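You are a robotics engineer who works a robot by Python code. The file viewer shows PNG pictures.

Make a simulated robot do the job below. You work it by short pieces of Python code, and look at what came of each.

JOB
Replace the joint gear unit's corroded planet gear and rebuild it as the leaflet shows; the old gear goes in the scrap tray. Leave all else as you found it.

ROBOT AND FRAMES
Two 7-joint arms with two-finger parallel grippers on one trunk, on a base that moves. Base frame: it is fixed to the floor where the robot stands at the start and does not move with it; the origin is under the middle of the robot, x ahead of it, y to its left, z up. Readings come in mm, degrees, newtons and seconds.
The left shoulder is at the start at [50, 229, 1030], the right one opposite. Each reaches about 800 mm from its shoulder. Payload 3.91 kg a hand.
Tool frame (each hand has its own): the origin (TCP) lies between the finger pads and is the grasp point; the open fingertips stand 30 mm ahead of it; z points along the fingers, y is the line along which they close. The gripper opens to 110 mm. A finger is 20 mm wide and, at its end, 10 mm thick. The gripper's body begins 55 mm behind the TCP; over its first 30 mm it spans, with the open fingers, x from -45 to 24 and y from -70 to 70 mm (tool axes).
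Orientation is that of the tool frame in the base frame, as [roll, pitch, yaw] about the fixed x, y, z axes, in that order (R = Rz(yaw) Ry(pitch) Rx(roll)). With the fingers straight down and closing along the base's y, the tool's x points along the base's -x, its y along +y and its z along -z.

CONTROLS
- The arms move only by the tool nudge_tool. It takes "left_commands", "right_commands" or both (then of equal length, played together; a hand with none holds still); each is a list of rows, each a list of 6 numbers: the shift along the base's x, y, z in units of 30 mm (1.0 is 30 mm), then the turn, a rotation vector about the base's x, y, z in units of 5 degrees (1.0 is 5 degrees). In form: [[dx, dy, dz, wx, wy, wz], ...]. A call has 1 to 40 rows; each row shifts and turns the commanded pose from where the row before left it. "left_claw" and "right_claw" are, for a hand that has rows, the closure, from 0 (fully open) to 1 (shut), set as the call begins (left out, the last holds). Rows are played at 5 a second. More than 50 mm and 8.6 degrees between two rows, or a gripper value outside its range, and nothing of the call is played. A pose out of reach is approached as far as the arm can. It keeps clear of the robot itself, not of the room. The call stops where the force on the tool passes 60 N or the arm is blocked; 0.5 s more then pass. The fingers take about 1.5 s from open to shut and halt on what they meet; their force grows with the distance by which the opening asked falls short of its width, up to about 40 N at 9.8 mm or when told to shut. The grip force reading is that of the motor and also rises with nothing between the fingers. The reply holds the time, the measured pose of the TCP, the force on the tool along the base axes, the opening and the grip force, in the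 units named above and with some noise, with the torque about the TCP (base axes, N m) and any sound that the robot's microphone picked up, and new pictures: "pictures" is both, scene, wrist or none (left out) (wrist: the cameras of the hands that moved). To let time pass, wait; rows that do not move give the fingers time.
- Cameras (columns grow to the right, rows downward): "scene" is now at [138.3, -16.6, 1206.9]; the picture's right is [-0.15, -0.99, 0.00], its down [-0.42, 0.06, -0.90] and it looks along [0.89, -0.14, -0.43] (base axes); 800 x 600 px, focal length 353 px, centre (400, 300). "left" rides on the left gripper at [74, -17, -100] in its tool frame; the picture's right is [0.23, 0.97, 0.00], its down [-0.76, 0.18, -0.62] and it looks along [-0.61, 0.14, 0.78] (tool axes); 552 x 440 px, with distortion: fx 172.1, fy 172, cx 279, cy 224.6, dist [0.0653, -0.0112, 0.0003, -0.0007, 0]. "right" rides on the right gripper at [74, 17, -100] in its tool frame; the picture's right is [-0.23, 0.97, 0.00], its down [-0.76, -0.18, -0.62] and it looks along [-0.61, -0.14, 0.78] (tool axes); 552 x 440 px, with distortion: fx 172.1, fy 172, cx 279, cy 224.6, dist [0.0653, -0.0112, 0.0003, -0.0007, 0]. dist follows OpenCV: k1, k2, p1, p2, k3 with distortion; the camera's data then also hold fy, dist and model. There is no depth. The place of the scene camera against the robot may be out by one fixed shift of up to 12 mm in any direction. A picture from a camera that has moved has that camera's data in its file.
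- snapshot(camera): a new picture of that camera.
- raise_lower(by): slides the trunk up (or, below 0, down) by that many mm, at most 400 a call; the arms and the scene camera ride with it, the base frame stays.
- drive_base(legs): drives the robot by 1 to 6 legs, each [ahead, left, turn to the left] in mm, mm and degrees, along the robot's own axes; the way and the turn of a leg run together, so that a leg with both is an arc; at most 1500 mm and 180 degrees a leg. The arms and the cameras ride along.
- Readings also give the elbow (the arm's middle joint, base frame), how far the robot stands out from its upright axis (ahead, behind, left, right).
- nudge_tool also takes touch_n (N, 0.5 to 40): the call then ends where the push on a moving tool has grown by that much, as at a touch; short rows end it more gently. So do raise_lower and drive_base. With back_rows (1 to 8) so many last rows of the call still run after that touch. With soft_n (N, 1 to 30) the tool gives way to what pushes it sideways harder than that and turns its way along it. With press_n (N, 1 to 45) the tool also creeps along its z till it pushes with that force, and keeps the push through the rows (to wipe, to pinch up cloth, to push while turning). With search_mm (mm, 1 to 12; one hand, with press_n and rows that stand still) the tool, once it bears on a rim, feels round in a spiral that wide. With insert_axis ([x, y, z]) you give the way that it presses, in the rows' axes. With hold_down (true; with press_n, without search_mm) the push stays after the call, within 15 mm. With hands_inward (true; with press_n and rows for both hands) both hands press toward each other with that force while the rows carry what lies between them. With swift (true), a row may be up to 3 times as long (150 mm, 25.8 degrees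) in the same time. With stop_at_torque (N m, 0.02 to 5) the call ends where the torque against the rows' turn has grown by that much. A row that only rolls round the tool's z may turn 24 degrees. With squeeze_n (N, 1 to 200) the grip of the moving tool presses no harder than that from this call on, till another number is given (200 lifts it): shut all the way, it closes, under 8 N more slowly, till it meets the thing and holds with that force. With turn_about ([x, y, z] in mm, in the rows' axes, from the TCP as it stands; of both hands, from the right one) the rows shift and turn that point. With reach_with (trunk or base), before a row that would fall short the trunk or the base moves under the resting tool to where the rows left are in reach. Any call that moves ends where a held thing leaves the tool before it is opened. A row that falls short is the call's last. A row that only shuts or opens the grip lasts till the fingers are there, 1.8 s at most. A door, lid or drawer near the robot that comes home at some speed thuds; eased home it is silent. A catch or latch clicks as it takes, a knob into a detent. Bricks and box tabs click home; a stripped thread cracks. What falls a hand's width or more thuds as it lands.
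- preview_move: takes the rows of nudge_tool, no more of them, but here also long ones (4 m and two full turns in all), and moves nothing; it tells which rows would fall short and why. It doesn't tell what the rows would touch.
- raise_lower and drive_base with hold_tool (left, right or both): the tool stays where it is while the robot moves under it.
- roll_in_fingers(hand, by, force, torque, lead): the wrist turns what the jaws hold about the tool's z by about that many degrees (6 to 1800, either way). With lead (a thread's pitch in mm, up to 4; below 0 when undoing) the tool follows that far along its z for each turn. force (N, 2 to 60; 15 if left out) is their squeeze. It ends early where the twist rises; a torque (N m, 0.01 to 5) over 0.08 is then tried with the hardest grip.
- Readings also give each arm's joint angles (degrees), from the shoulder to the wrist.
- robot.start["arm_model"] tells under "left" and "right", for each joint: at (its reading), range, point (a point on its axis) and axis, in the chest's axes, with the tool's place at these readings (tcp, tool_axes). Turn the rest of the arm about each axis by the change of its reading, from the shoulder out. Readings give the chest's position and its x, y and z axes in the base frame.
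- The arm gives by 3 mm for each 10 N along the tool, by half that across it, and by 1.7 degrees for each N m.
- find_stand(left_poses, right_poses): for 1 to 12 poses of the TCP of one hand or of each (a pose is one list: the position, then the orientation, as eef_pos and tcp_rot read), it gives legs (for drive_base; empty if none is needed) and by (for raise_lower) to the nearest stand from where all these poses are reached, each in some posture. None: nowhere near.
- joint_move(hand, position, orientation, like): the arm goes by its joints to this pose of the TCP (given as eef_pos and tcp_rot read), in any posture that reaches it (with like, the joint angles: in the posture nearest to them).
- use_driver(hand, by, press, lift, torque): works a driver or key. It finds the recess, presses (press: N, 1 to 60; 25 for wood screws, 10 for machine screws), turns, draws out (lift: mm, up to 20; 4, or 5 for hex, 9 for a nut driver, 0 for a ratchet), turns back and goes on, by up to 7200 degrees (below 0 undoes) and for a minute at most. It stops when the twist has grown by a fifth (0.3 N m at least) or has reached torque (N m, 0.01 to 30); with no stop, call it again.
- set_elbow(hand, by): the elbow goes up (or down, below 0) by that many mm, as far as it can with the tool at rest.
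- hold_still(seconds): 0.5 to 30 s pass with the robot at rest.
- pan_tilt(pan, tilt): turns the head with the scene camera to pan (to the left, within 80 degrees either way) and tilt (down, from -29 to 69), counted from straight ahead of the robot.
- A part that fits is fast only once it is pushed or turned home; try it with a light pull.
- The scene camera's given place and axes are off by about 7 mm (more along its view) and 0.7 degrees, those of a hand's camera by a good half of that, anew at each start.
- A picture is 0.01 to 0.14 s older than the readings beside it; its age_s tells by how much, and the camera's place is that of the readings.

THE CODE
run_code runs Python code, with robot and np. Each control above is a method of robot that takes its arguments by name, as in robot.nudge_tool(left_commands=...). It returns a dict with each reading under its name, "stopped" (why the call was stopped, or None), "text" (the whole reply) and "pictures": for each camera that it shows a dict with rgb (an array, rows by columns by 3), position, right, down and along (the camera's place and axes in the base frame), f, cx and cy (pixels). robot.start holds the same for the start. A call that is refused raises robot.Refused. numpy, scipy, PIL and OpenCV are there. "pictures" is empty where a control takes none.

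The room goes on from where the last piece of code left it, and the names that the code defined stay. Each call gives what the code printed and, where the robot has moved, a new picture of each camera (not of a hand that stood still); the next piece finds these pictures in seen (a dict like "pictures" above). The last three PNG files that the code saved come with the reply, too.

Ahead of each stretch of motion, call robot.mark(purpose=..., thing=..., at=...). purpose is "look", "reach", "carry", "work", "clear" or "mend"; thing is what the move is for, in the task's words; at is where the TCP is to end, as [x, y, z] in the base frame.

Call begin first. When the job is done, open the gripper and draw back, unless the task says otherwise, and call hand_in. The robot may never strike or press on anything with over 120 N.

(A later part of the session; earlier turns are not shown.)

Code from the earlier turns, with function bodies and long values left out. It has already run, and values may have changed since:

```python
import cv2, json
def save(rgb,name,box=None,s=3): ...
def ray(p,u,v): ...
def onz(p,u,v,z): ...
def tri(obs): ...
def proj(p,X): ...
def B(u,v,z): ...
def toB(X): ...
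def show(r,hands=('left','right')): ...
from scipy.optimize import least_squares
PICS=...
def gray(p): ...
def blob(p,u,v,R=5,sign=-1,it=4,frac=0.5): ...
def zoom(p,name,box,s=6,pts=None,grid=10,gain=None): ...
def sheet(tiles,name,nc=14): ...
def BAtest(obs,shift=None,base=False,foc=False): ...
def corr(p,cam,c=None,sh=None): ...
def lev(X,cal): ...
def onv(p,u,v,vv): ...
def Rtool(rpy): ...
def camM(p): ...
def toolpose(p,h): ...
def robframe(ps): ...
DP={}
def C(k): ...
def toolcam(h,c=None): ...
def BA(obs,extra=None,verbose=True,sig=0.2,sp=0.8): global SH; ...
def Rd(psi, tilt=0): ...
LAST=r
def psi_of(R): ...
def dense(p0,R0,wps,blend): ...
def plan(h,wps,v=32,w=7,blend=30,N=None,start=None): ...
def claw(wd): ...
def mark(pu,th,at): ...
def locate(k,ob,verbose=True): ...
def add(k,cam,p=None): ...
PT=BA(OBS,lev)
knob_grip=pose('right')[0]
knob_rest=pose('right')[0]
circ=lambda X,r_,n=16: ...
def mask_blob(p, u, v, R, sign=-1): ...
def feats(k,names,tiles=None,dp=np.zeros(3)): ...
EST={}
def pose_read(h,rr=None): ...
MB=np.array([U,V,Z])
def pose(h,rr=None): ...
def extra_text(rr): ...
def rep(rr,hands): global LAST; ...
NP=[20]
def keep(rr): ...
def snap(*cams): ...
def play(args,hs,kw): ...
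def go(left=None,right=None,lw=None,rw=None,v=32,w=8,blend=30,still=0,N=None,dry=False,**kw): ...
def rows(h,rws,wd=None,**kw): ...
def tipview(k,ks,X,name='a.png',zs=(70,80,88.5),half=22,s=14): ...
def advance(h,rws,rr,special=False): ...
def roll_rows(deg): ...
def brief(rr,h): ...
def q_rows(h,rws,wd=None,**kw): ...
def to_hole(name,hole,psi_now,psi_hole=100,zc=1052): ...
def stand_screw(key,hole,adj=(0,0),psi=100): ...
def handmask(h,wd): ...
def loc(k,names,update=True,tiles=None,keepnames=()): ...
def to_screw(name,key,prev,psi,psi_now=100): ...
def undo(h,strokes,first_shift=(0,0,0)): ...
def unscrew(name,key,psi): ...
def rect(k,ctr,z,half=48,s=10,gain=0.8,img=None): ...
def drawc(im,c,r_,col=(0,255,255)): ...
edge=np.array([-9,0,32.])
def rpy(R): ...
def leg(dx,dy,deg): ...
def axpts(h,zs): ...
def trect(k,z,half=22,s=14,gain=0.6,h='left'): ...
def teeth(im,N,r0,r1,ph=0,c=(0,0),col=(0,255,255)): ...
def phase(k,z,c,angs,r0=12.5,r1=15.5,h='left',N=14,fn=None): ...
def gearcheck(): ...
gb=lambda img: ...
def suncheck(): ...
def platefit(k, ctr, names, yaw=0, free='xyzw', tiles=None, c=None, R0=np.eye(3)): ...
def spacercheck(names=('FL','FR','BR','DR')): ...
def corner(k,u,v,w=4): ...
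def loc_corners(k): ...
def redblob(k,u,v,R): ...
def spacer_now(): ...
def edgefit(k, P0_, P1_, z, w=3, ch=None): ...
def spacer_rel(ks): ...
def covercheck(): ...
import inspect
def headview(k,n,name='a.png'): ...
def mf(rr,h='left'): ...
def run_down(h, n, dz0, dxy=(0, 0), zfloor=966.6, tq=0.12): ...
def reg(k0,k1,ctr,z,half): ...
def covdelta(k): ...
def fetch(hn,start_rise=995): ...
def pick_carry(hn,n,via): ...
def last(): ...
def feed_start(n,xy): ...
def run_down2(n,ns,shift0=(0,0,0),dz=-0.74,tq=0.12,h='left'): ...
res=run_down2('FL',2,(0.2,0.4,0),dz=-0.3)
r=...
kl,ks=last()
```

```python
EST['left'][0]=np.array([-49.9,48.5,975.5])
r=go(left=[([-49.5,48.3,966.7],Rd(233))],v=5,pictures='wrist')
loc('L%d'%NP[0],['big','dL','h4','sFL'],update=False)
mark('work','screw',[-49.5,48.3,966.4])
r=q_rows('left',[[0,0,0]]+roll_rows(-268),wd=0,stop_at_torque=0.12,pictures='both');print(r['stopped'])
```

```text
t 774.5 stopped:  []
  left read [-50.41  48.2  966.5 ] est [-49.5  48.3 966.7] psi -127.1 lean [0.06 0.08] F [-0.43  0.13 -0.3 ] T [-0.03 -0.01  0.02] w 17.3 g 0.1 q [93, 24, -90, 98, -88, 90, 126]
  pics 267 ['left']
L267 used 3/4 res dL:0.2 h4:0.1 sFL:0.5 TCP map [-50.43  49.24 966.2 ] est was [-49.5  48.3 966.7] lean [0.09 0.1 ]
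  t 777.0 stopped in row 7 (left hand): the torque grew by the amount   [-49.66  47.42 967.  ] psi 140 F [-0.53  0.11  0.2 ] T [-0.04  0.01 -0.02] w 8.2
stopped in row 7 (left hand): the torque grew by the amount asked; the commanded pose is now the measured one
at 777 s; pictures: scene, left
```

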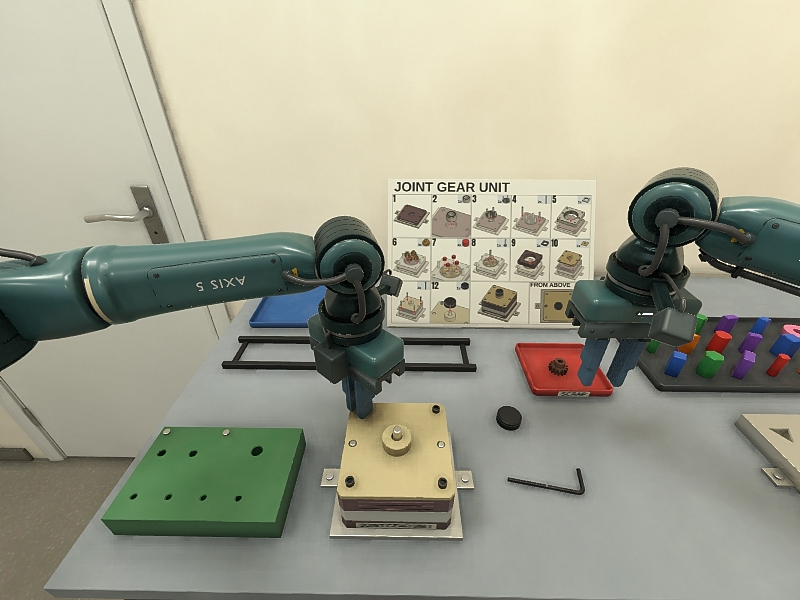

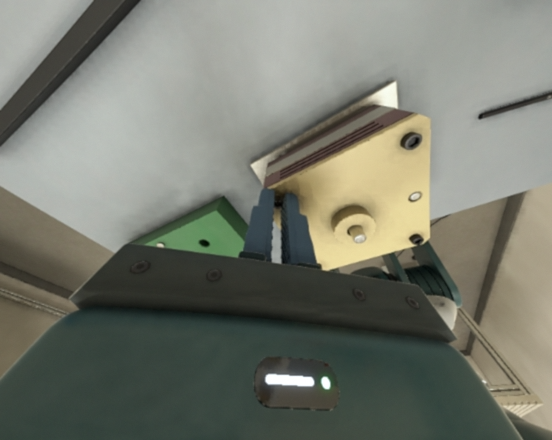

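```python
r=q_rows('left',[[0,0,0,0,0,-8]]+[[0,0,0,0,0,-16]]*9+[[0,0,0,0,0,-8]],stop_at_torque=0.22,pictures='both');print(r['stopped'],r['left_wrist_torque'],[ (k,r[k]) for k in r if 'hear' in k or 'sound' in k])
```

```text
t 780.8   [-49.8  47.6 967. ] psi -20 F [0.13 0.43 0.3 ] T [-0.01  0.01  0.02] w 8.6
None [-0.01, 0.01, 0.02] []
at 781 s; pictures: scene, left
```

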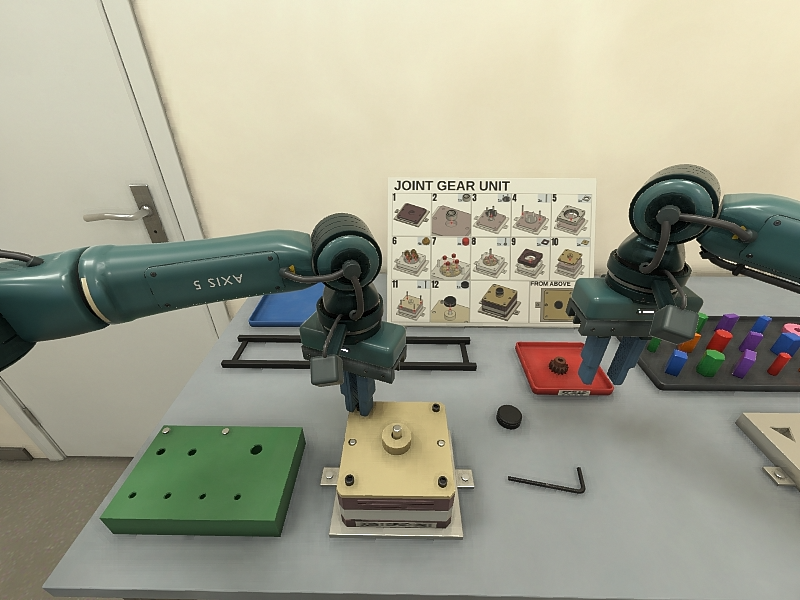

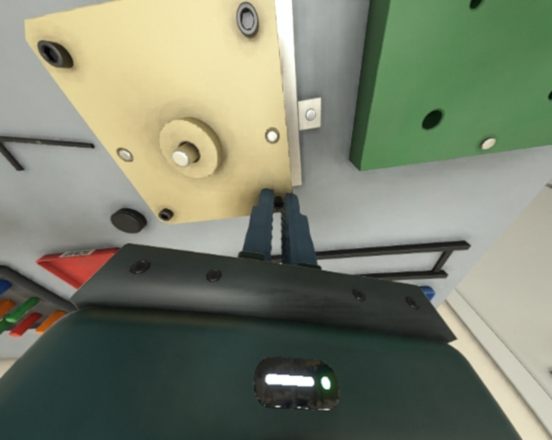

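```python
SXY={'BR':(48.5,48.3),'FR':(48.8,-49.3),'FL':(-49.3,-49.7)}
def to_screw(n,names):
    p=EST['left'][0].copy();x,y=SXY[n]
    mark('clear','screw',[p[0],p[1],982])
    q_rows('left',[[0,0,0],[0,0,2]],wd=17)
    mark('reach','screw',[x,y,966.5])
    rr=go(left=[([p[0],p[1],982],Rd(-10)),([(p[0]+x)/2,(p[1]+y)/2,985],Rd(60)),([x,y,983],Rd(130)),([x,y,975.5],Rd(140))],v=20,w=8.4,blend=6,pictures='both')
    kl,ks=last();loc(ks,['m1','m2','big','h4']);t,Rt=loc(kl,names,update=False)
    tipview(kl,ks,PT['s'+n],zs=(33.2,37.4));return t
EST['left'][0]=np.array([-49.6,48.1,966.7])
t=to_screw('BR',['dR','dL','sFR','sBL','sFL'])
```

```text
t 781.8   [-49.9   48.19 968.8 ] psi -20 F [ 0.2   0.64 -0.4 ] T [ 0.01  0.01 -0.03] w 16.8
t 786.5 stopped:  []
  left read [ 48.2   48.15 974.4 ] est [ 48.46  48.28 975.34] psi 139.8 lean [ 0.16 -0.27] F [-0.49 -0.08  0.3 ] T [-0.01  0.01  0.01] w 16.8 g 0.0 q [94, 7, -90, 84, -86, 90, 37]
  pics 271 ['scene', 'left']
S271 used 4/4 res m1:0.2 m2:0.1 big:0.0 h4:0.2 [ 0.01  0.17 -0.29]
L271 used 1/1 res sBL:0.0 TCP map [ 46.66  49.2  972.13] est was [ 48.46  48.28 975.34] lean [ 0.03 -0.17]
at 787 s; pictures: scene, left, a.png
```

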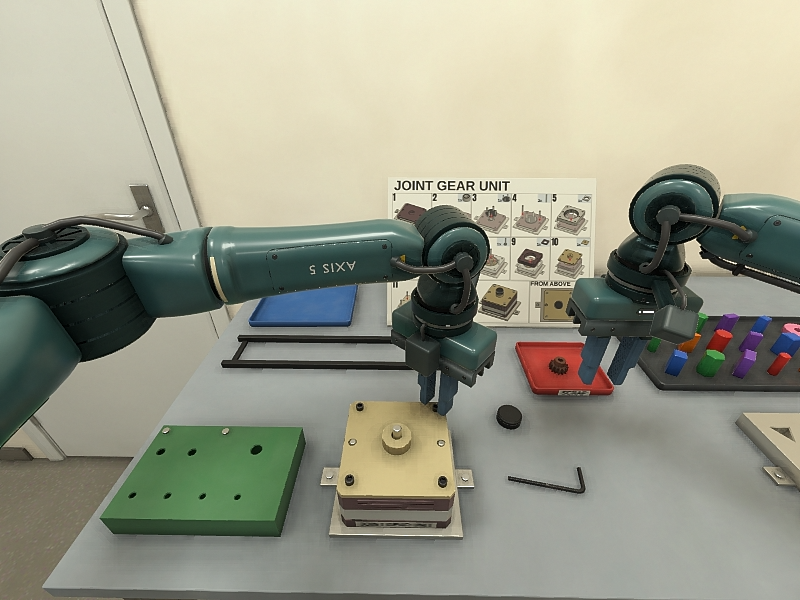

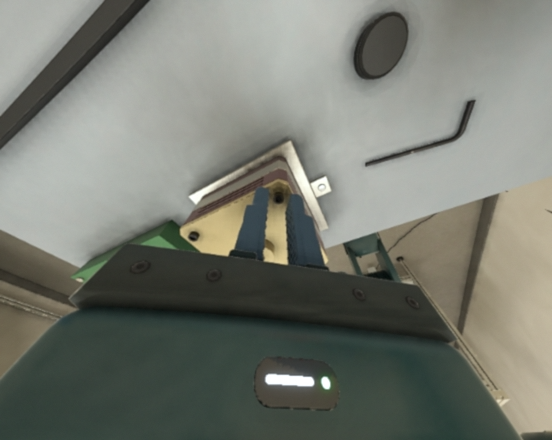

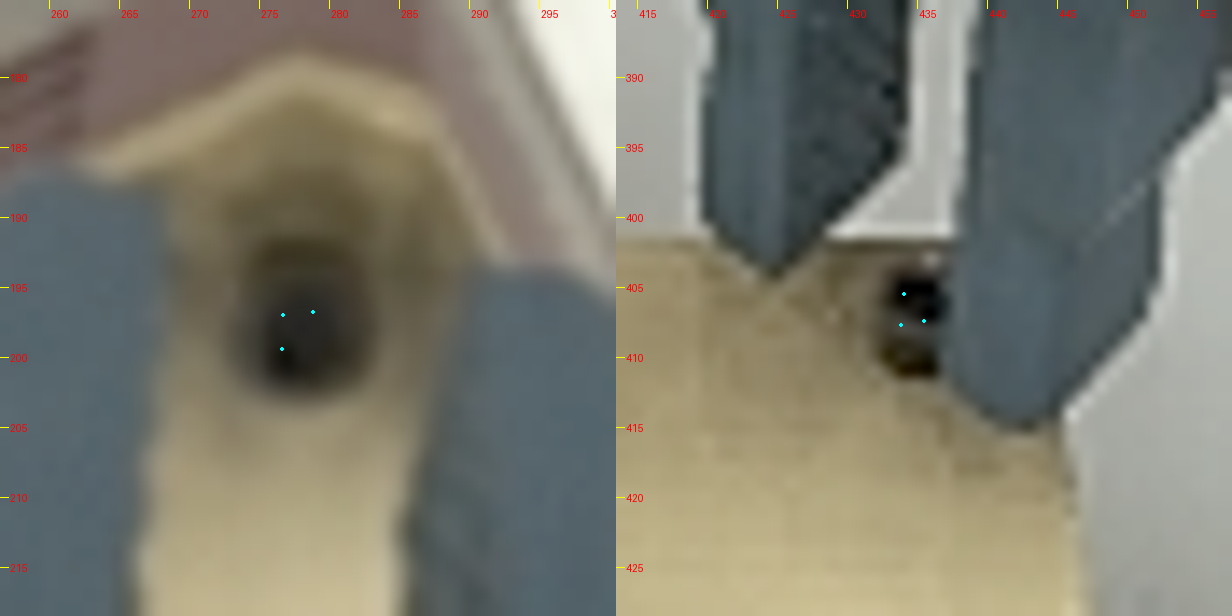

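```python
SNUG=[[0,0,0]]+[[0,0,0,0,0,-10]]+[[0,0,0,0,0,-20]]*7+[[0,0,0,0,0,-10]]
def snug(n):
    x,y=SXY[n]
    go(left=[([x,y,966.6],Rd(140))],v=5)
    mark('work','screw',[x,y,966.5])
    rr=q_rows('left',SNUG,wd=0,stop_at_torque=0.22,pictures='both');print(rr['stopped'],[ (k,rr[k]) for k in rr if 'hear' in k or 'sound' in k])
    kl,ks=last();loc(kl,['dL','dR','big','m2','h4'],update=False)
    return rr
EST['left'][0]=np.array([47.9,48.8,974.8])
r=snug('BR')
if not r['stopped']: t=to_screw('FR',['dR','dL','sBR','sBL','sFL'])
```

```text
t 787.6 stopped:  []
  left read [ 48.8   47.03 966.2 ] est [ 48.5  48.3 966.6] psi 139.7 lean [ 0.16 -0.27] F [ 0.31 -0.66  0.2 ] T [-0.01  0.03  0.02] w 16.8 g 0.1 q [93, 7, -91, 85, -87, 90, 37]
  t 792.1   [ 48.52  46.88 966.  ] psi -20 F [ 0.02 -1.92  0.2 ] T [-0.02  0.02  0.1 ] w 8.0
None []
L273 used 2/2 res dL:0.3 dR:0.4 TCP map [ 48.97  48.07 966.5 ] est was [ 48.5  48.3 966.6] lean [ 0.21 -0.07]
  t 793.1   [ 49.3   47.63 968.9 ] psi -20 F [ 0.28 -0.46 -0.6 ] T [ 0.02  0.   -0.01] w 17.2
t 797.8 stopped:  []
  left read [ 49.54 -49.1  973.6 ] est [ 48.91 -49.27 975.21] psi 139.9 lean [0.13 0.15] F [-0.29 -0.66  0.6 ] T [ 0.02  0.   -0.02] w 17.2 g 0.0 q [97, 9, -92, 105, -84, 87, 56]
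  pics 275 ['scene', 'left']
S275 used 4/4 res m1:0.0 m2:0.2 big:0.1 h4:0.2 [-0.18  0.16 -0.48]
L275 used 5/5 res dR:0.5 dL:0.1 sBR:0.8 sBL:0.1 sFL:0.4 TCP map [ 49.69 -48.27 973.25] est was [ 48.91 -49.27 975.21] lean [-0.04  0.06]
at 798 s; pictures: scene, left, a.png
```

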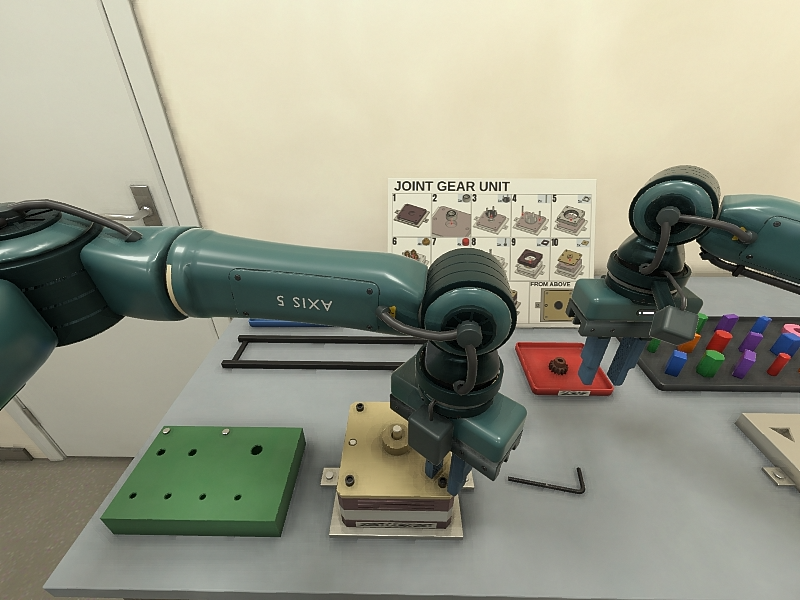

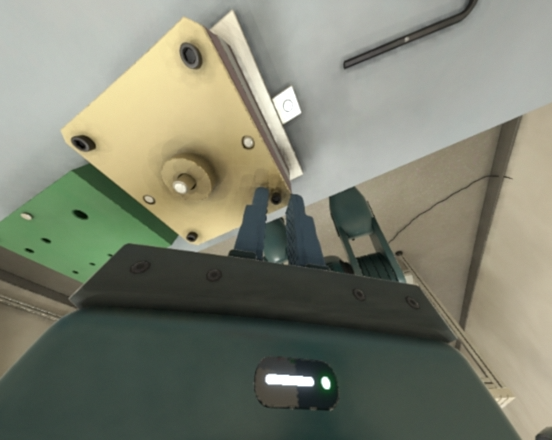

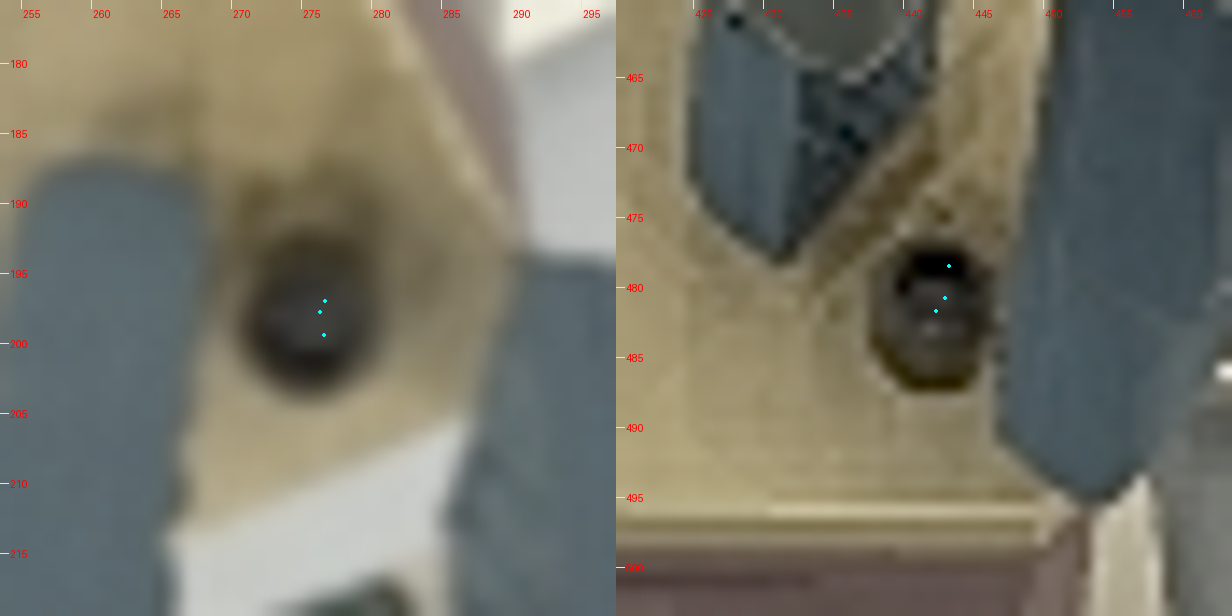

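```python
EST['left'][0]=np.array([49.5,-48.7,973.6])
r=snug('FR')
if not r['stopped']: t=to_screw('FL',['dR','dL','sBR','sBL','sFR','big','h4'])
```

```text
t 798.9 stopped:  []
  left read [ 49.76 -50.99 967.3 ] est [ 48.8 -49.3 966.6] psi 139.8 lean [0.13 0.15] F [-0.03  0.2  -0.1 ] T [ 0.01 -0.05 -0.03] w 17.2 g 0.1 q [96, 9, -93, 106, -84, 87, 56]
  t 800.6 stopped in row 4 (left hand): the torque grew by the amount   [ 48.59 -50.69 968.1 ] psi 118 F [-0.4   1.15 -0.5 ] T [-0.04 -0.03  0.07] w 7.7
stopped in row 4 (left hand): the torque grew by the amount asked; the commanded pose is now the measured one []
L277 used 2/2 res dL:0.2 dR:0.1 TCP map [ 48.3  -48.62 967.14] est was [ 48.8 -49.3 968.1] lean [-0.02  0.03]
at 801 s; pictures: scene, left
```

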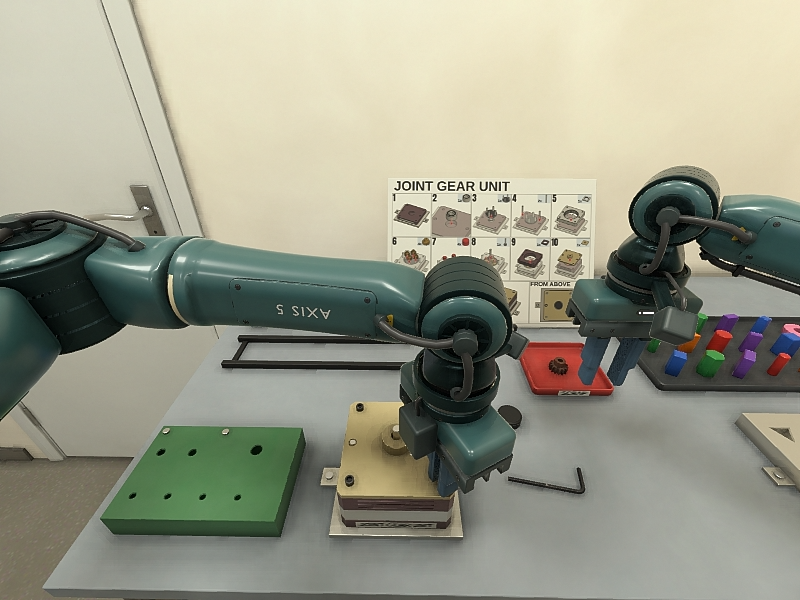

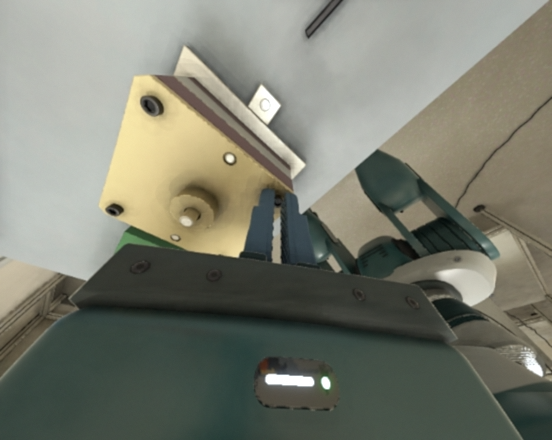

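```python
EST['left'][0]=np.array([48.5,-49.0,967.4]);p=EST['left'][0].copy();x,y=SXY['FL']
mark('clear','screw',[p[0],p[1],982])
q_rows('left',[[0,0,0],[0,0,2]],wd=17)
mark('reach','screw',[x,y,966.5])
r=go(left=[([p[0],p[1],985],Rd(119)),([x,y,985],Rd(139)),([x,y,975.5],Rd(140))],v=20,blend=7,pictures='both')
kl,ks=last();loc(ks,['m1','m2','big','h4']);t,Rt=loc(kl,['dR','dL','sBR','sBL','sFR','big','h4'],update=False)
tipview(kl,ks,PT['sFL'],zs=(33.2,37.4))
```

```text
t 801.5   [ 48.77 -49.95 970.4 ] psi 118 F [-0.44  0.23  0.3 ] T [-0.03  0.   -0.03] w 16.8
t 803.4 stopped:  []
  left read [-48.92 -50.55 976.7 ] est [-49.24 -49.83 975.68] psi 139.7 lean [0.06 0.08] F [-0.43  0.13  0.7 ] T [0. 0. 0.] w 16.8 g 0.0 q [97, 28, -92, 120, -84, 88, 51]
  pics 279 ['scene', 'left']
S279 used 4/4 res m1:0.0 m2:0.1 big:0.1 h4:0.2 [-0.11  0.04 -0.28]
L279 used 5/6 res dR:0.9 dL:0.4 sBL:1.3 sFR:0.1 big:0.9 h4:0.6 TCP map [-48.75 -49.92 976.1 ] est was [-49.24 -49.83 975.68] lean [0.07 0.11]
at 803 s; pictures: scene, left, a.png
```

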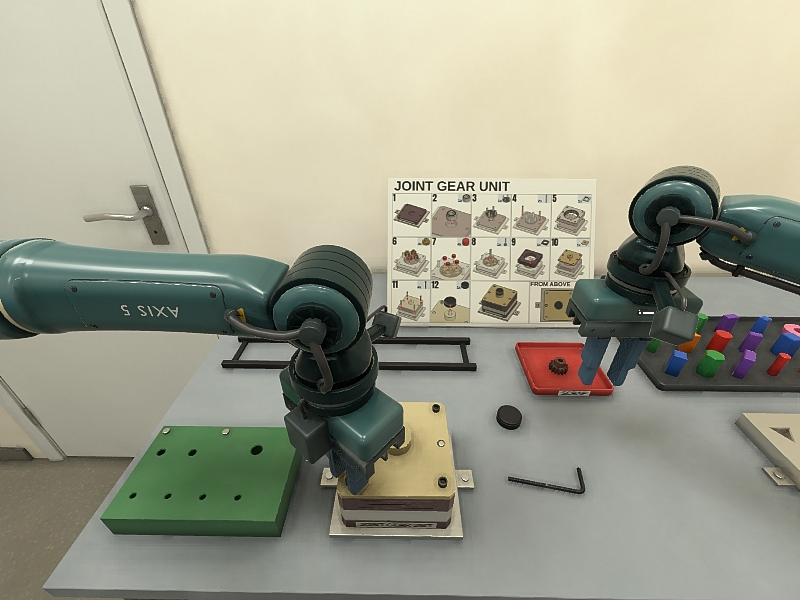

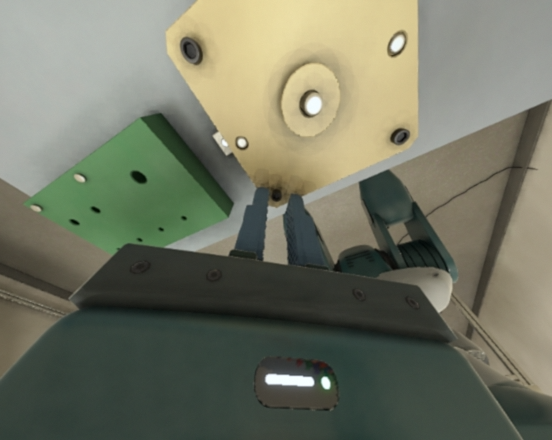

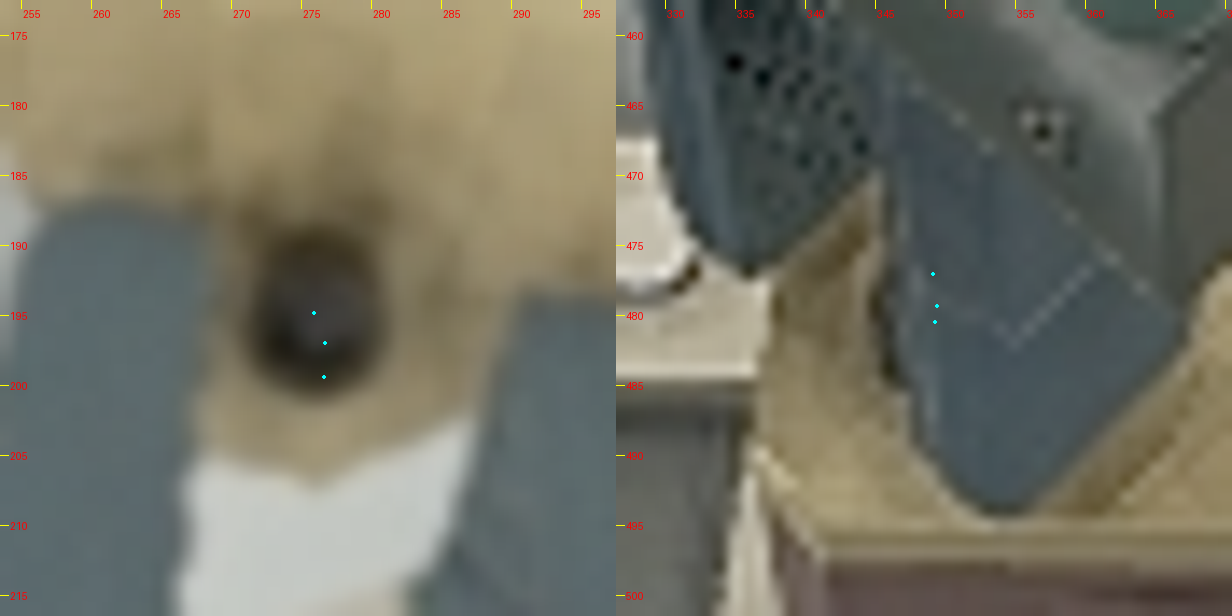

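```python
EST['left'][0]=np.array([-48.9,-50.0,976.1])
r=snug('FL')
```

```text
t 804.5 stopped:  []
  left read [-50.28 -51.49 967.2 ] est [-49.3 -49.7 966.6] psi 139.6 lean [-0.01  0.14] F [-0.76  0.28  0.1 ] T [ 0.02  0.01 -0.01] w 16.8 g 0.0 q [96, 28, -92, 120, -86, 88, 51]
  t 807.4   [-49.53 -48.72 965.8 ] psi -20 F [-0.31  2.99 -0.1 ] T [0.09 0.02 0.08] w 8.4
None []
L281 used 3/3 res big:0.1 m2:0.3 h4:0.2 TCP map [-48.24 -49.37 967.11] est was [-49.3 -49.7 966.6] lean [0.2  0.08]
at 807 s; pictures: scene, left
```

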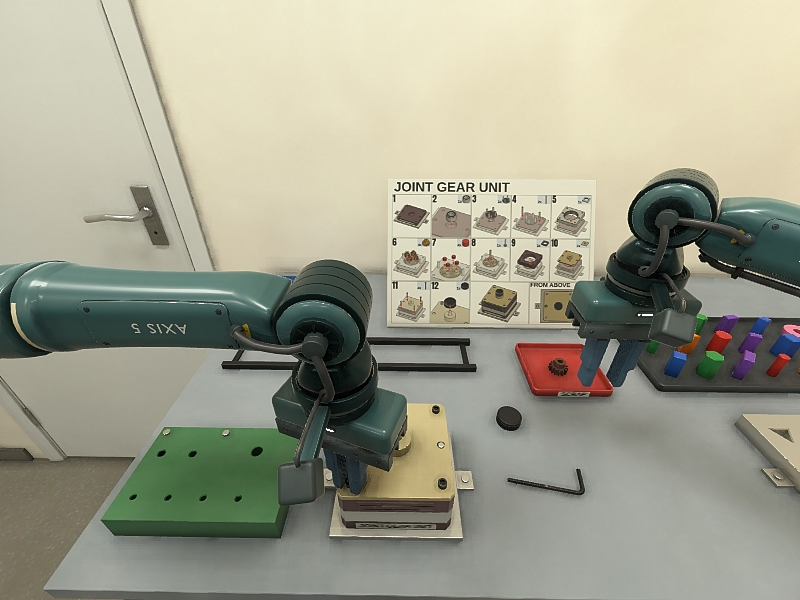

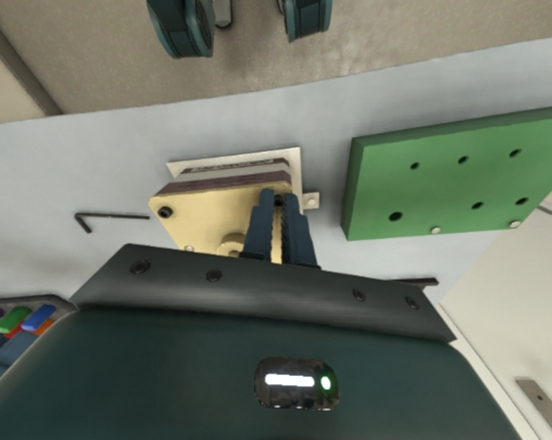

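```python
EST['left'][0]=np.array([-48.8,-49.6,966.8]);p=EST['left'][0].copy()
mark('clear','screw',[-215,10,1020])
q_rows('left',[[0,0,0],[0,0,2]],wd=20)
EST['right']=list(pose_read('right',LAST))
mark('reach','knob',[165.4,95.5,890.1])
r=go(left=[([p[0],p[1],1000],Rd(-20)),([-215,10,1020],Rd(-30))],right=[([175,92,975],Rd(0)),([165.4,95.5,925],Rd(0))],rw=52,v=26,blend=20,pictures='both')
kl,ks=last();kr='R%d'%NP[0];loc(ks,['m1','m2','big','h4','h3','h2','h1'])
rect(ks,(0,0),932.6,half=68,s=5).save('a.png')
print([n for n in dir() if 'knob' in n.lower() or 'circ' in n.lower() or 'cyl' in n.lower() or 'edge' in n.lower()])
```

```text
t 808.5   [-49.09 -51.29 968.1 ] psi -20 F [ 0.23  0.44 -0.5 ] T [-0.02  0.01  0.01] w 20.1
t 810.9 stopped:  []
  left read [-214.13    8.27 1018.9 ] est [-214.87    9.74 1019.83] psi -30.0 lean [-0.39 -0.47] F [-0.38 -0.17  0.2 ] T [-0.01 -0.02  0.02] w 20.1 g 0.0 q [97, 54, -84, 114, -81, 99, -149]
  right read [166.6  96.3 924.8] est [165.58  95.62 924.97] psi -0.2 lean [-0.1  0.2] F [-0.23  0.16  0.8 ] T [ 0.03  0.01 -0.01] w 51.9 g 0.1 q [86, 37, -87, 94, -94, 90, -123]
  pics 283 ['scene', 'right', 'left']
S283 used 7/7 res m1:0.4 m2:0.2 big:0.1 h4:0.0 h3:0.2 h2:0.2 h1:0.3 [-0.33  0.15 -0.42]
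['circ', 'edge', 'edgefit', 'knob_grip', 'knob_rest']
at 811 s; pictures: scene, right, left, a.png
```

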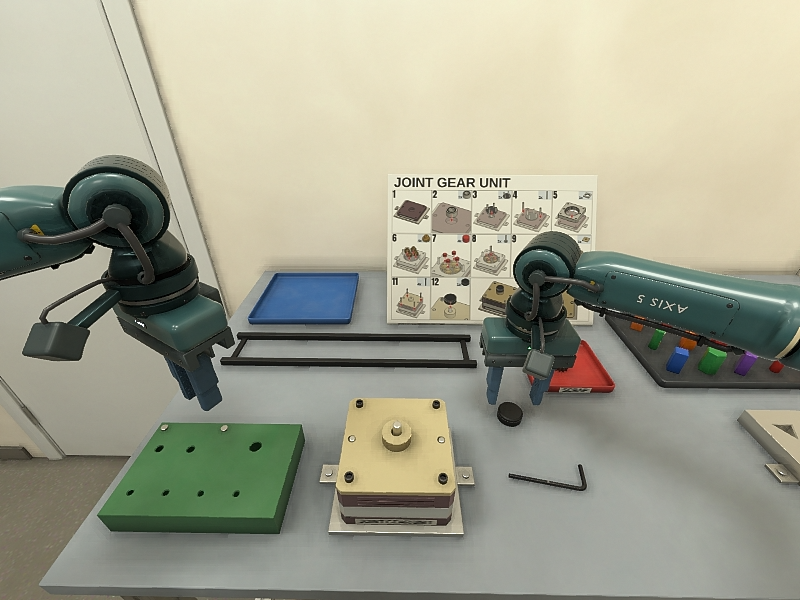

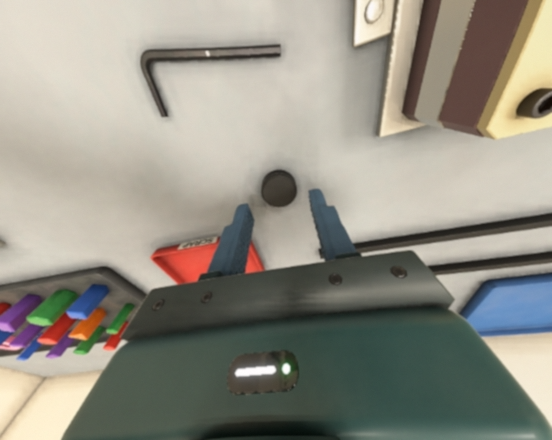

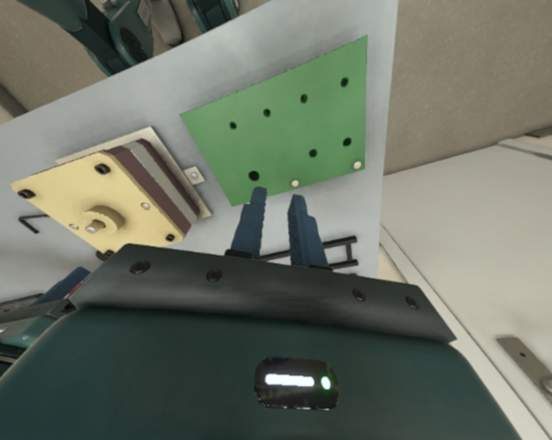

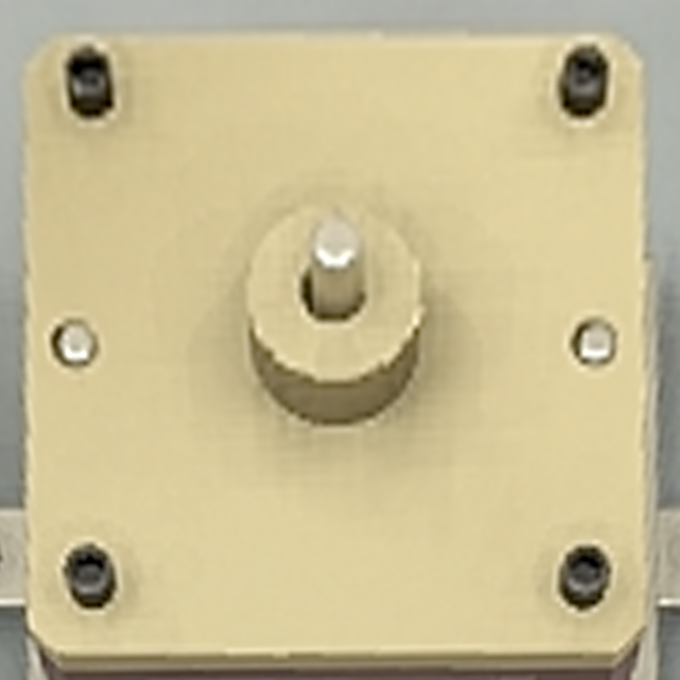

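```python
print(knob_grip,knob_rest);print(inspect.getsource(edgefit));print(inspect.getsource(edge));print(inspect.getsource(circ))
for k0 in ('S6','S7','S10','S12','S13'):
    loc(k0,['m1','m2','big','h4','h3'])
    o=[]
    for nm,c_,z_,hf in (('tabR',(88,-3),866,11),('plateFL',(-70,-70),866,10),('plateFR',(70,-70),866,10),('dL',(-52,0),932.6,7),('dR',(52,0),932.6,7),('FL',(-49,-49),935.5,9),('FR',(49,-49),935.5,9),('BR',(49,49),935.5,9),('BL',(-49,49),935.5,9),('shaft',(0,0),959.6,7)):
        try:
            d,cc=reg(k0,ks,c_,z_,hf)
            if cc>.9:o.append('%s(%.2f,%.2f)'%(nm,d[0],d[1]))
        except Exception as e: pass
    print('   ',' '.join(o))
```

```text
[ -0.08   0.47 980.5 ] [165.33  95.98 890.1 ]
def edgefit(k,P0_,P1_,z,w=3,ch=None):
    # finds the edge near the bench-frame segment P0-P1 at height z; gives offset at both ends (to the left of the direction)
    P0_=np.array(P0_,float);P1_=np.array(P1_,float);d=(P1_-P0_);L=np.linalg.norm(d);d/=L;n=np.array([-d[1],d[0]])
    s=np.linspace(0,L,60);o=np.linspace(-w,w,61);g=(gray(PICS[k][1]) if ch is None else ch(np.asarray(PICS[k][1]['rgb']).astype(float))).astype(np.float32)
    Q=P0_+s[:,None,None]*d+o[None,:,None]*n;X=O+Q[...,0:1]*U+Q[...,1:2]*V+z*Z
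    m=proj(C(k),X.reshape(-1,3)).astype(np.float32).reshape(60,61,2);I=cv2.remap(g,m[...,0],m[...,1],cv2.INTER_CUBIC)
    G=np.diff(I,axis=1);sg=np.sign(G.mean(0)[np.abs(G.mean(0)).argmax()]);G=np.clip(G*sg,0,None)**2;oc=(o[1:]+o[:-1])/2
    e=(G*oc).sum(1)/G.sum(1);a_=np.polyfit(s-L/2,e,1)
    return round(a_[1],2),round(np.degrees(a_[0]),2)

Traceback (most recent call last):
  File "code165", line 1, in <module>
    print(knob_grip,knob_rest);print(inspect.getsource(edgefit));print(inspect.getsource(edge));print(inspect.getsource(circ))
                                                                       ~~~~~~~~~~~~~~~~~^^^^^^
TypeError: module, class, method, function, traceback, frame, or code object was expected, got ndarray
at 811 s; pictures: none, as the robot has not moved
```

```python
for k0 in ('S6','S7','S10','S12','S13'):
    loc(k0,['m1','m2','big','h4','h3'])
    o=[]
    for nm,c_,z_,hf in (('tabR',(88,-3),866,11),('plateFL',(-70,-70),866,10),('plateFR',(70,-70),866,10),('dL',(-52,0),932.6,7),('dR',(52,0),932.6,7),('FL',(-49,-49),935.5,9),('FR',(49,-49),935.5,9),('BR',(49,49),935.5,9),('BL',(-49,49),935.5,9),('shaft',(0,0),959.6,7)):
        try:
            d,cc=reg(k0,ks,c_,z_,hf)
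            if cc>.9:o.append('%s(%.2f,%.2f)'%(nm,d[0],d[1]))
        except Exception as e: pass
    print('   ',' '.join(o))
from scipy.spatial import ConvexHull
def dark_outline(k,ctr_px,R):
    g=gray(PICS[k][1]).astype(np.float32);u0,v0=ctr_px;pts=[]
    for a in np.radians(np.arange(0,360,6)):
        s=np.arange(R*0.5,R*1.5,0.1);m=np.c_[u0+s*np.cos(a),v0+s*np.sin(a)].astype(np.float32)
        I=cv2.remap(g,m[None,:,0],m[None,:,1],cv2.INTER_CUBIC)[0];G=np.convolve(np.diff(I),np.ones(7)/7,'same');i=G.argmax();pts.append(m[i])
    return np.array(pts,float)
def cyl_res(k,pts,c,r,z0,z1):
    P=proj(C(k),np.r_[circ(B(c[0],c[1],z0),r),circ(B(c[0],c[1],z1),r)]) if False else None
    a=np.radians(np.arange(0,360,5));ring=np.c_[c[0]+r*np.cos(a),c[1]+r*np.sin(a)]
    X=np.array([B(x,y,z) for z in (z0,z1) for x,y in ring]);P=proj(C(k),X);eq=ConvexHull(P).equations
    return (pts@eq[:,:2].T+eq[:,2]).max(1)
kr='R283'
po={}
for k in (ks,kr):
    uv=proj(C(k),B(165.4,95.5,860))[0];Rp=np.linalg.norm(proj(C(k),B(165.4+18,95.5,860))[0]-uv);po[k]=dark_outline(k,uv,Rp)
for k in (ks,kr):
    s=least_squares(lambda x:np.r_[cyl_res(k,po[k],x[:2],x[2],852.5,852.5+x[3]),(x[3]-14)*.2],[165,95,18,14],loss='soft_l1',f_scale=.3);print(k,s.x,np.abs(s.fun).mean())
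t,Rt=toolpose(PICS[kr][1],'right');print(toB(t),np.degrees(MB@Rt[:,2])[:2])
```

```text
S6 used 5/5 res m1:0.0 m2:0.1 big:0.1 h4:0.1 h3:0.0 [ 0.03 -0.28  0.05]
    plateFL(-0.14,0.11) plateFR(-0.38,-0.07) FL(-0.26,0.08) FR(-0.44,0.01) BR(-0.44,0.09) BL(-0.35,-0.00)
S7 used 5/5 res m1:0.1 m2:0.2 big:0.3 h4:0.3 h3:0.1 [-0.11 -0.34  0.02]
    plateFL(-0.05,0.04) plateFR(-0.33,0.36) FR(-0.38,0.14) BR(-0.39,0.11)
S10 used 5/5 res m1:0.1 m2:0.1 big:0.1 h4:0.2 h3:0.1 [-0.25 -0.01 -0.36]
    plateFL(0.11,-0.28) plateFR(-0.03,0.24) FR(-0.14,0.09) BR(-0.15,0.18)
S12 used 5/5 res m1:0.1 m2:0.1 big:0.1 h4:0.1 h3:0.1 [-0.13 -0.01 -0.24]
    plateFL(0.12,-0.15) plateFR(-0.17,0.26) FR(-0.25,0.11) BR(-0.25,0.19)
S13 used 5/5 res m1:0.1 m2:0.2 big:0.1 h4:0.1 h3:0.1 [-0.02 -0.19 -0.  ]
    tabR(-0.41,0.25) plateFL(-0.05,0.38) plateFR(-0.38,0.24) FR(-0.39,0.12) BR(-0.42,-0.01)
S283 [167.26  99.42  17.86  12.62] 0.09899548417190433
R283 [166.35  98.75  18.21  12.66] 0.2095794556080994
[165.45  96.69 926.07] [-0.17  0.09]
at 811 s; pictures: none, as the robot has not moved
```

```python
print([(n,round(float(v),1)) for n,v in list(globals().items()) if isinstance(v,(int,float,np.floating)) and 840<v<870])
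# the knob on the shaft at the start (S4,S5) and in the hand (R5,R6,R7)
ims=[zoom(PICS['S4'][1],None,(360,335,425,400),8,grid=0,gain=.6),zoom(PICS['S6'][1],None,(360,365,425,430),8,grid=0,gain=.6),zoom(PICS[ks][1],None,(478,382,543,447),8,grid=0,gain=.5)]
ims+=[zoom(PICS[k][1],None,(245,165,310,230),8,grid=5,gain=.5) for k in ('R5','R6','R7')]
sheet(ims,'a.png',3)
for k in ('R5','R6','R7','R8'):
    t,Rt=toolpose(PICS[k][1],'right');print(k,toB(t),MB@DP.get(k,np.zeros(3)))
```

```text
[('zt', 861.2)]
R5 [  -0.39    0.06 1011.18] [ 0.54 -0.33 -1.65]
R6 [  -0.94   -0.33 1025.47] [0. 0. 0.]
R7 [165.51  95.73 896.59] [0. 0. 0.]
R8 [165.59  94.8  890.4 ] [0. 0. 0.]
at 811 s; pictures: a.png
```

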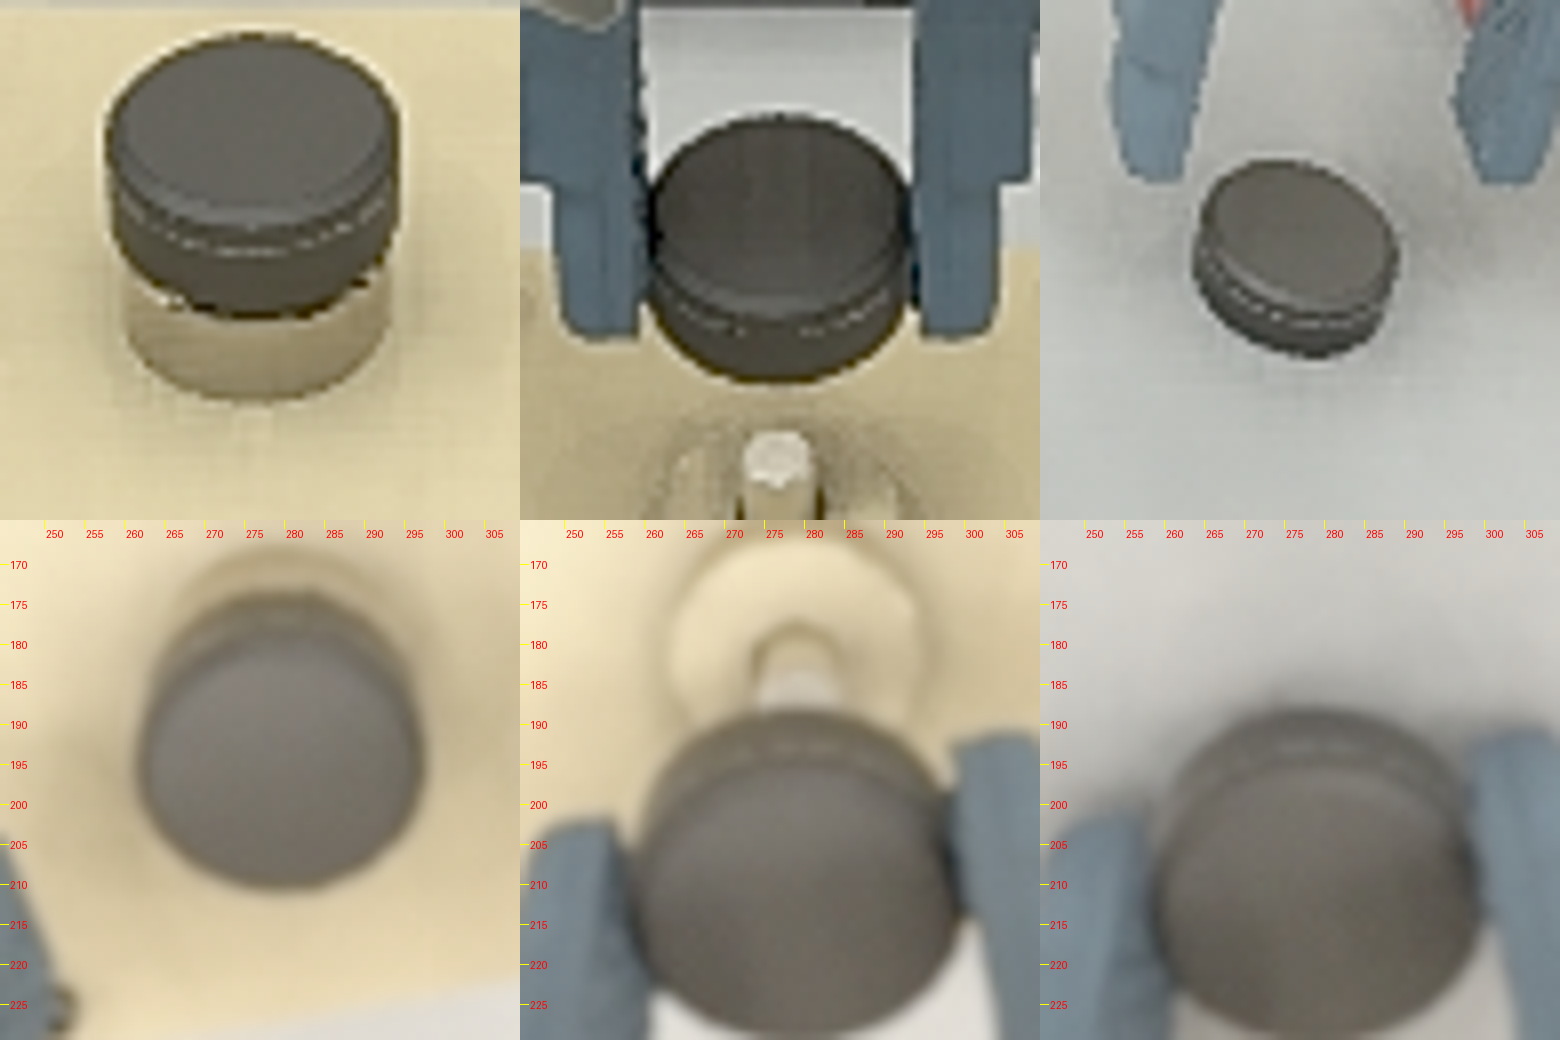

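```python
def knobfit(ks_,guess,fixr=None,fixh=None,drop=None):
    out={}
    for k in ks_:
        uv=proj(C(k),B(*guess[:2],guess[2]+7))[0];Rp=np.linalg.norm(proj(C(k),B(guess[0]+18,guess[1],guess[2]+7))[0]-uv);p=dark_outline(k,uv,Rp)
        if drop: p=p[[not drop(k,a) for a in range(0,360,6)]]
        out[k]=p
    f=lambda x:np.r_[np.concatenate([cyl_res(k,out[k],x[:2],x[3],x[2],x[2]+x[4]) for k in ks_]),(x[3]-(fixr or 18))*(30 if fixr else .3),(x[4]-(fixh or 13))*(30 if fixh else .3),(x[2]-guess[2])*.1]
    s=least_squares(f,[*guess,18,13],loss='soft_l1',f_scale=.3);return s.x,np.abs(s.fun).mean()
side=lambda k,a:min(abs((a-x+180)%360-180) for x in (0,175))<35
print('S4+R5 on shaft',knobfit(['S4','R5'],[0,0,950]))
print('S5+R5 on shaft',knobfit(['S5','R5'],[0,0,950]))
print('S6+R6 in hand',knobfit(['S6','R6'],[-0.9,-0.3,995],drop=side))
print('S7+R7 in hand',knobfit(['S7','R7'],[165.5,95.7,866],drop=side))
print('bench',knobfit([ks,kr],[166,96,858]))
for z in (856,858,860):
    print(z,[np.round(least_squares(lambda x:cyl_res(k,po[k],x[:2],x[2],z,z+12.7),[165,95,18],loss='soft_l1',f_scale=.3).x,2) for k in (ks,kr)])
```

```text
S4+R5 on shaft (array([ -0.21,   0.09, 948.07,  17.43,  14.37]), np.float64(0.2819937972894615))
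S5+R5 on shaft (array([ -0.25,   0.2 , 947.93,  17.43,  14.  ]), np.float64(0.27243840539382336))
S6+R6 in hand (array([ -0.29,   1.3 , 992.87,  17.93,  12.16]), np.float64(0.22620138622747082))
S7+R7 in hand (array([165.6 ,  95.41, 866.19,  17.27,  13.27]), np.float64(0.4789111838155886))
bench (array([166.05,  97.1 , 855.68,  17.92,  12.21]), np.float64(0.1540108751843603))
856 [array([165.95,  96.46,  17.67]), array([165.95,  97.01,  17.78])]
858 [array([165.2 ,  94.79,  17.57]), array([165.72,  96.02,  17.54])]
860 [array([164.46,  93.12,  17.48]), array([165.49,  95.02,  17.3 ])]
at 811 s; pictures: none, as the robot has not moved
```

```python
EST['right'][0]=np.array([165.4,96.3,925.4])
r=go(right=[([165.6,95.8,891.8],Rd(0))],rw=48,v=8,touch_n=5)
r=q_rows('right',[[0,0,0]]*2,wd=0,pictures='both');zg=r['right_eef_pos'][2]
if 33<r['right_width']<37:
    p=EST['right'][0].copy()
    mark('carry','knob',[-0.2,0,982])
    r=go(right=[([p[0],p[1],1015],Rd(0)),([-0.2,0,1020],Rd(0)),([-0.2,0,999],Rd(0))],v=26,blend=25,still=1,pictures='both')
    snap('left','scene','right')
    kl,ks=last();kr='R%d'%NP[0];loc(ks,['m1','m2','big','h4','h3']);loc(kl,['m1','m2','big','h4','h3','h2'],update=False)
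    t,Rt=loc(kr,['sFL','sFR','dL','dR'],update=False)
    print('knob',knobfit([ks,kr],[t[0],t[1],t[2]-34],drop=side))
    a=zoom(PICS[ks][1],None,(365,385,430,450),9,grid=5,gain=.6);b=zoom(PICS[kr][1],None,(245,165,310,230),9,grid=5,gain=.6);sheet([a,b],'a.png')
```

```text
t 812.9 stopped:  []
  right read [165.19  95.05 890.3 ] est [165.6  95.8 891.8] psi -0.2 lean [-0.1  0.1] F [ 0.97 -0.34 -0.4 ] T [ 0.01 -0.01 -0.01] w 48.0 g 0.0 q [82, 37, -89, 93, -96, 87, -123]
  t 813.9   [164.46  95.73 891.  ] psi 0 F [-0.17  0.38 -0.1 ] T [ 0.01 -0.01 -0.03] w 34.9
t 817.2 stopped:  []
  right read [  0.55  -1.45 999.  ] est [ -0.09  -0.22 999.  ] psi 0.3 lean [-0.   0.1] F [0.13 0.43 0.1 ] T [-0.    0.02  0.02] w 34.9 g 40.6 q [94, 15, -84, 100, -85, 96, -94]
  pics 286 ['scene', 'right']
S287 used 5/5 res m1:0.2 m2:0.1 big:0.1 h4:0.1 h3:0.1 [ 0.05 -0.21  0.1 ]
L287 used 6/6 res m1:0.1 m2:0.3 big:0.1 h4:0.1 h3:0.1 h2:0.0 TCP map [-214.59    8.16 1018.86] est was [-214.87    9.74 1019.83] lean [-0.38 -0.28]
R287 used 4/4 res sFL:0.2 sFR:0.1 dL:0.3 dR:0.3 TCP map [ -0.74  -0.87 998.83] est was [ -0.09  -0.22 999.  ] lean [-0.12 -0.02]
knob (array([ -0.61,  -0.54, 962.89,  17.36,  14.56]), np.float64(0.8616684177689123))
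at 817 s; pictures: scene, right, a.png
```

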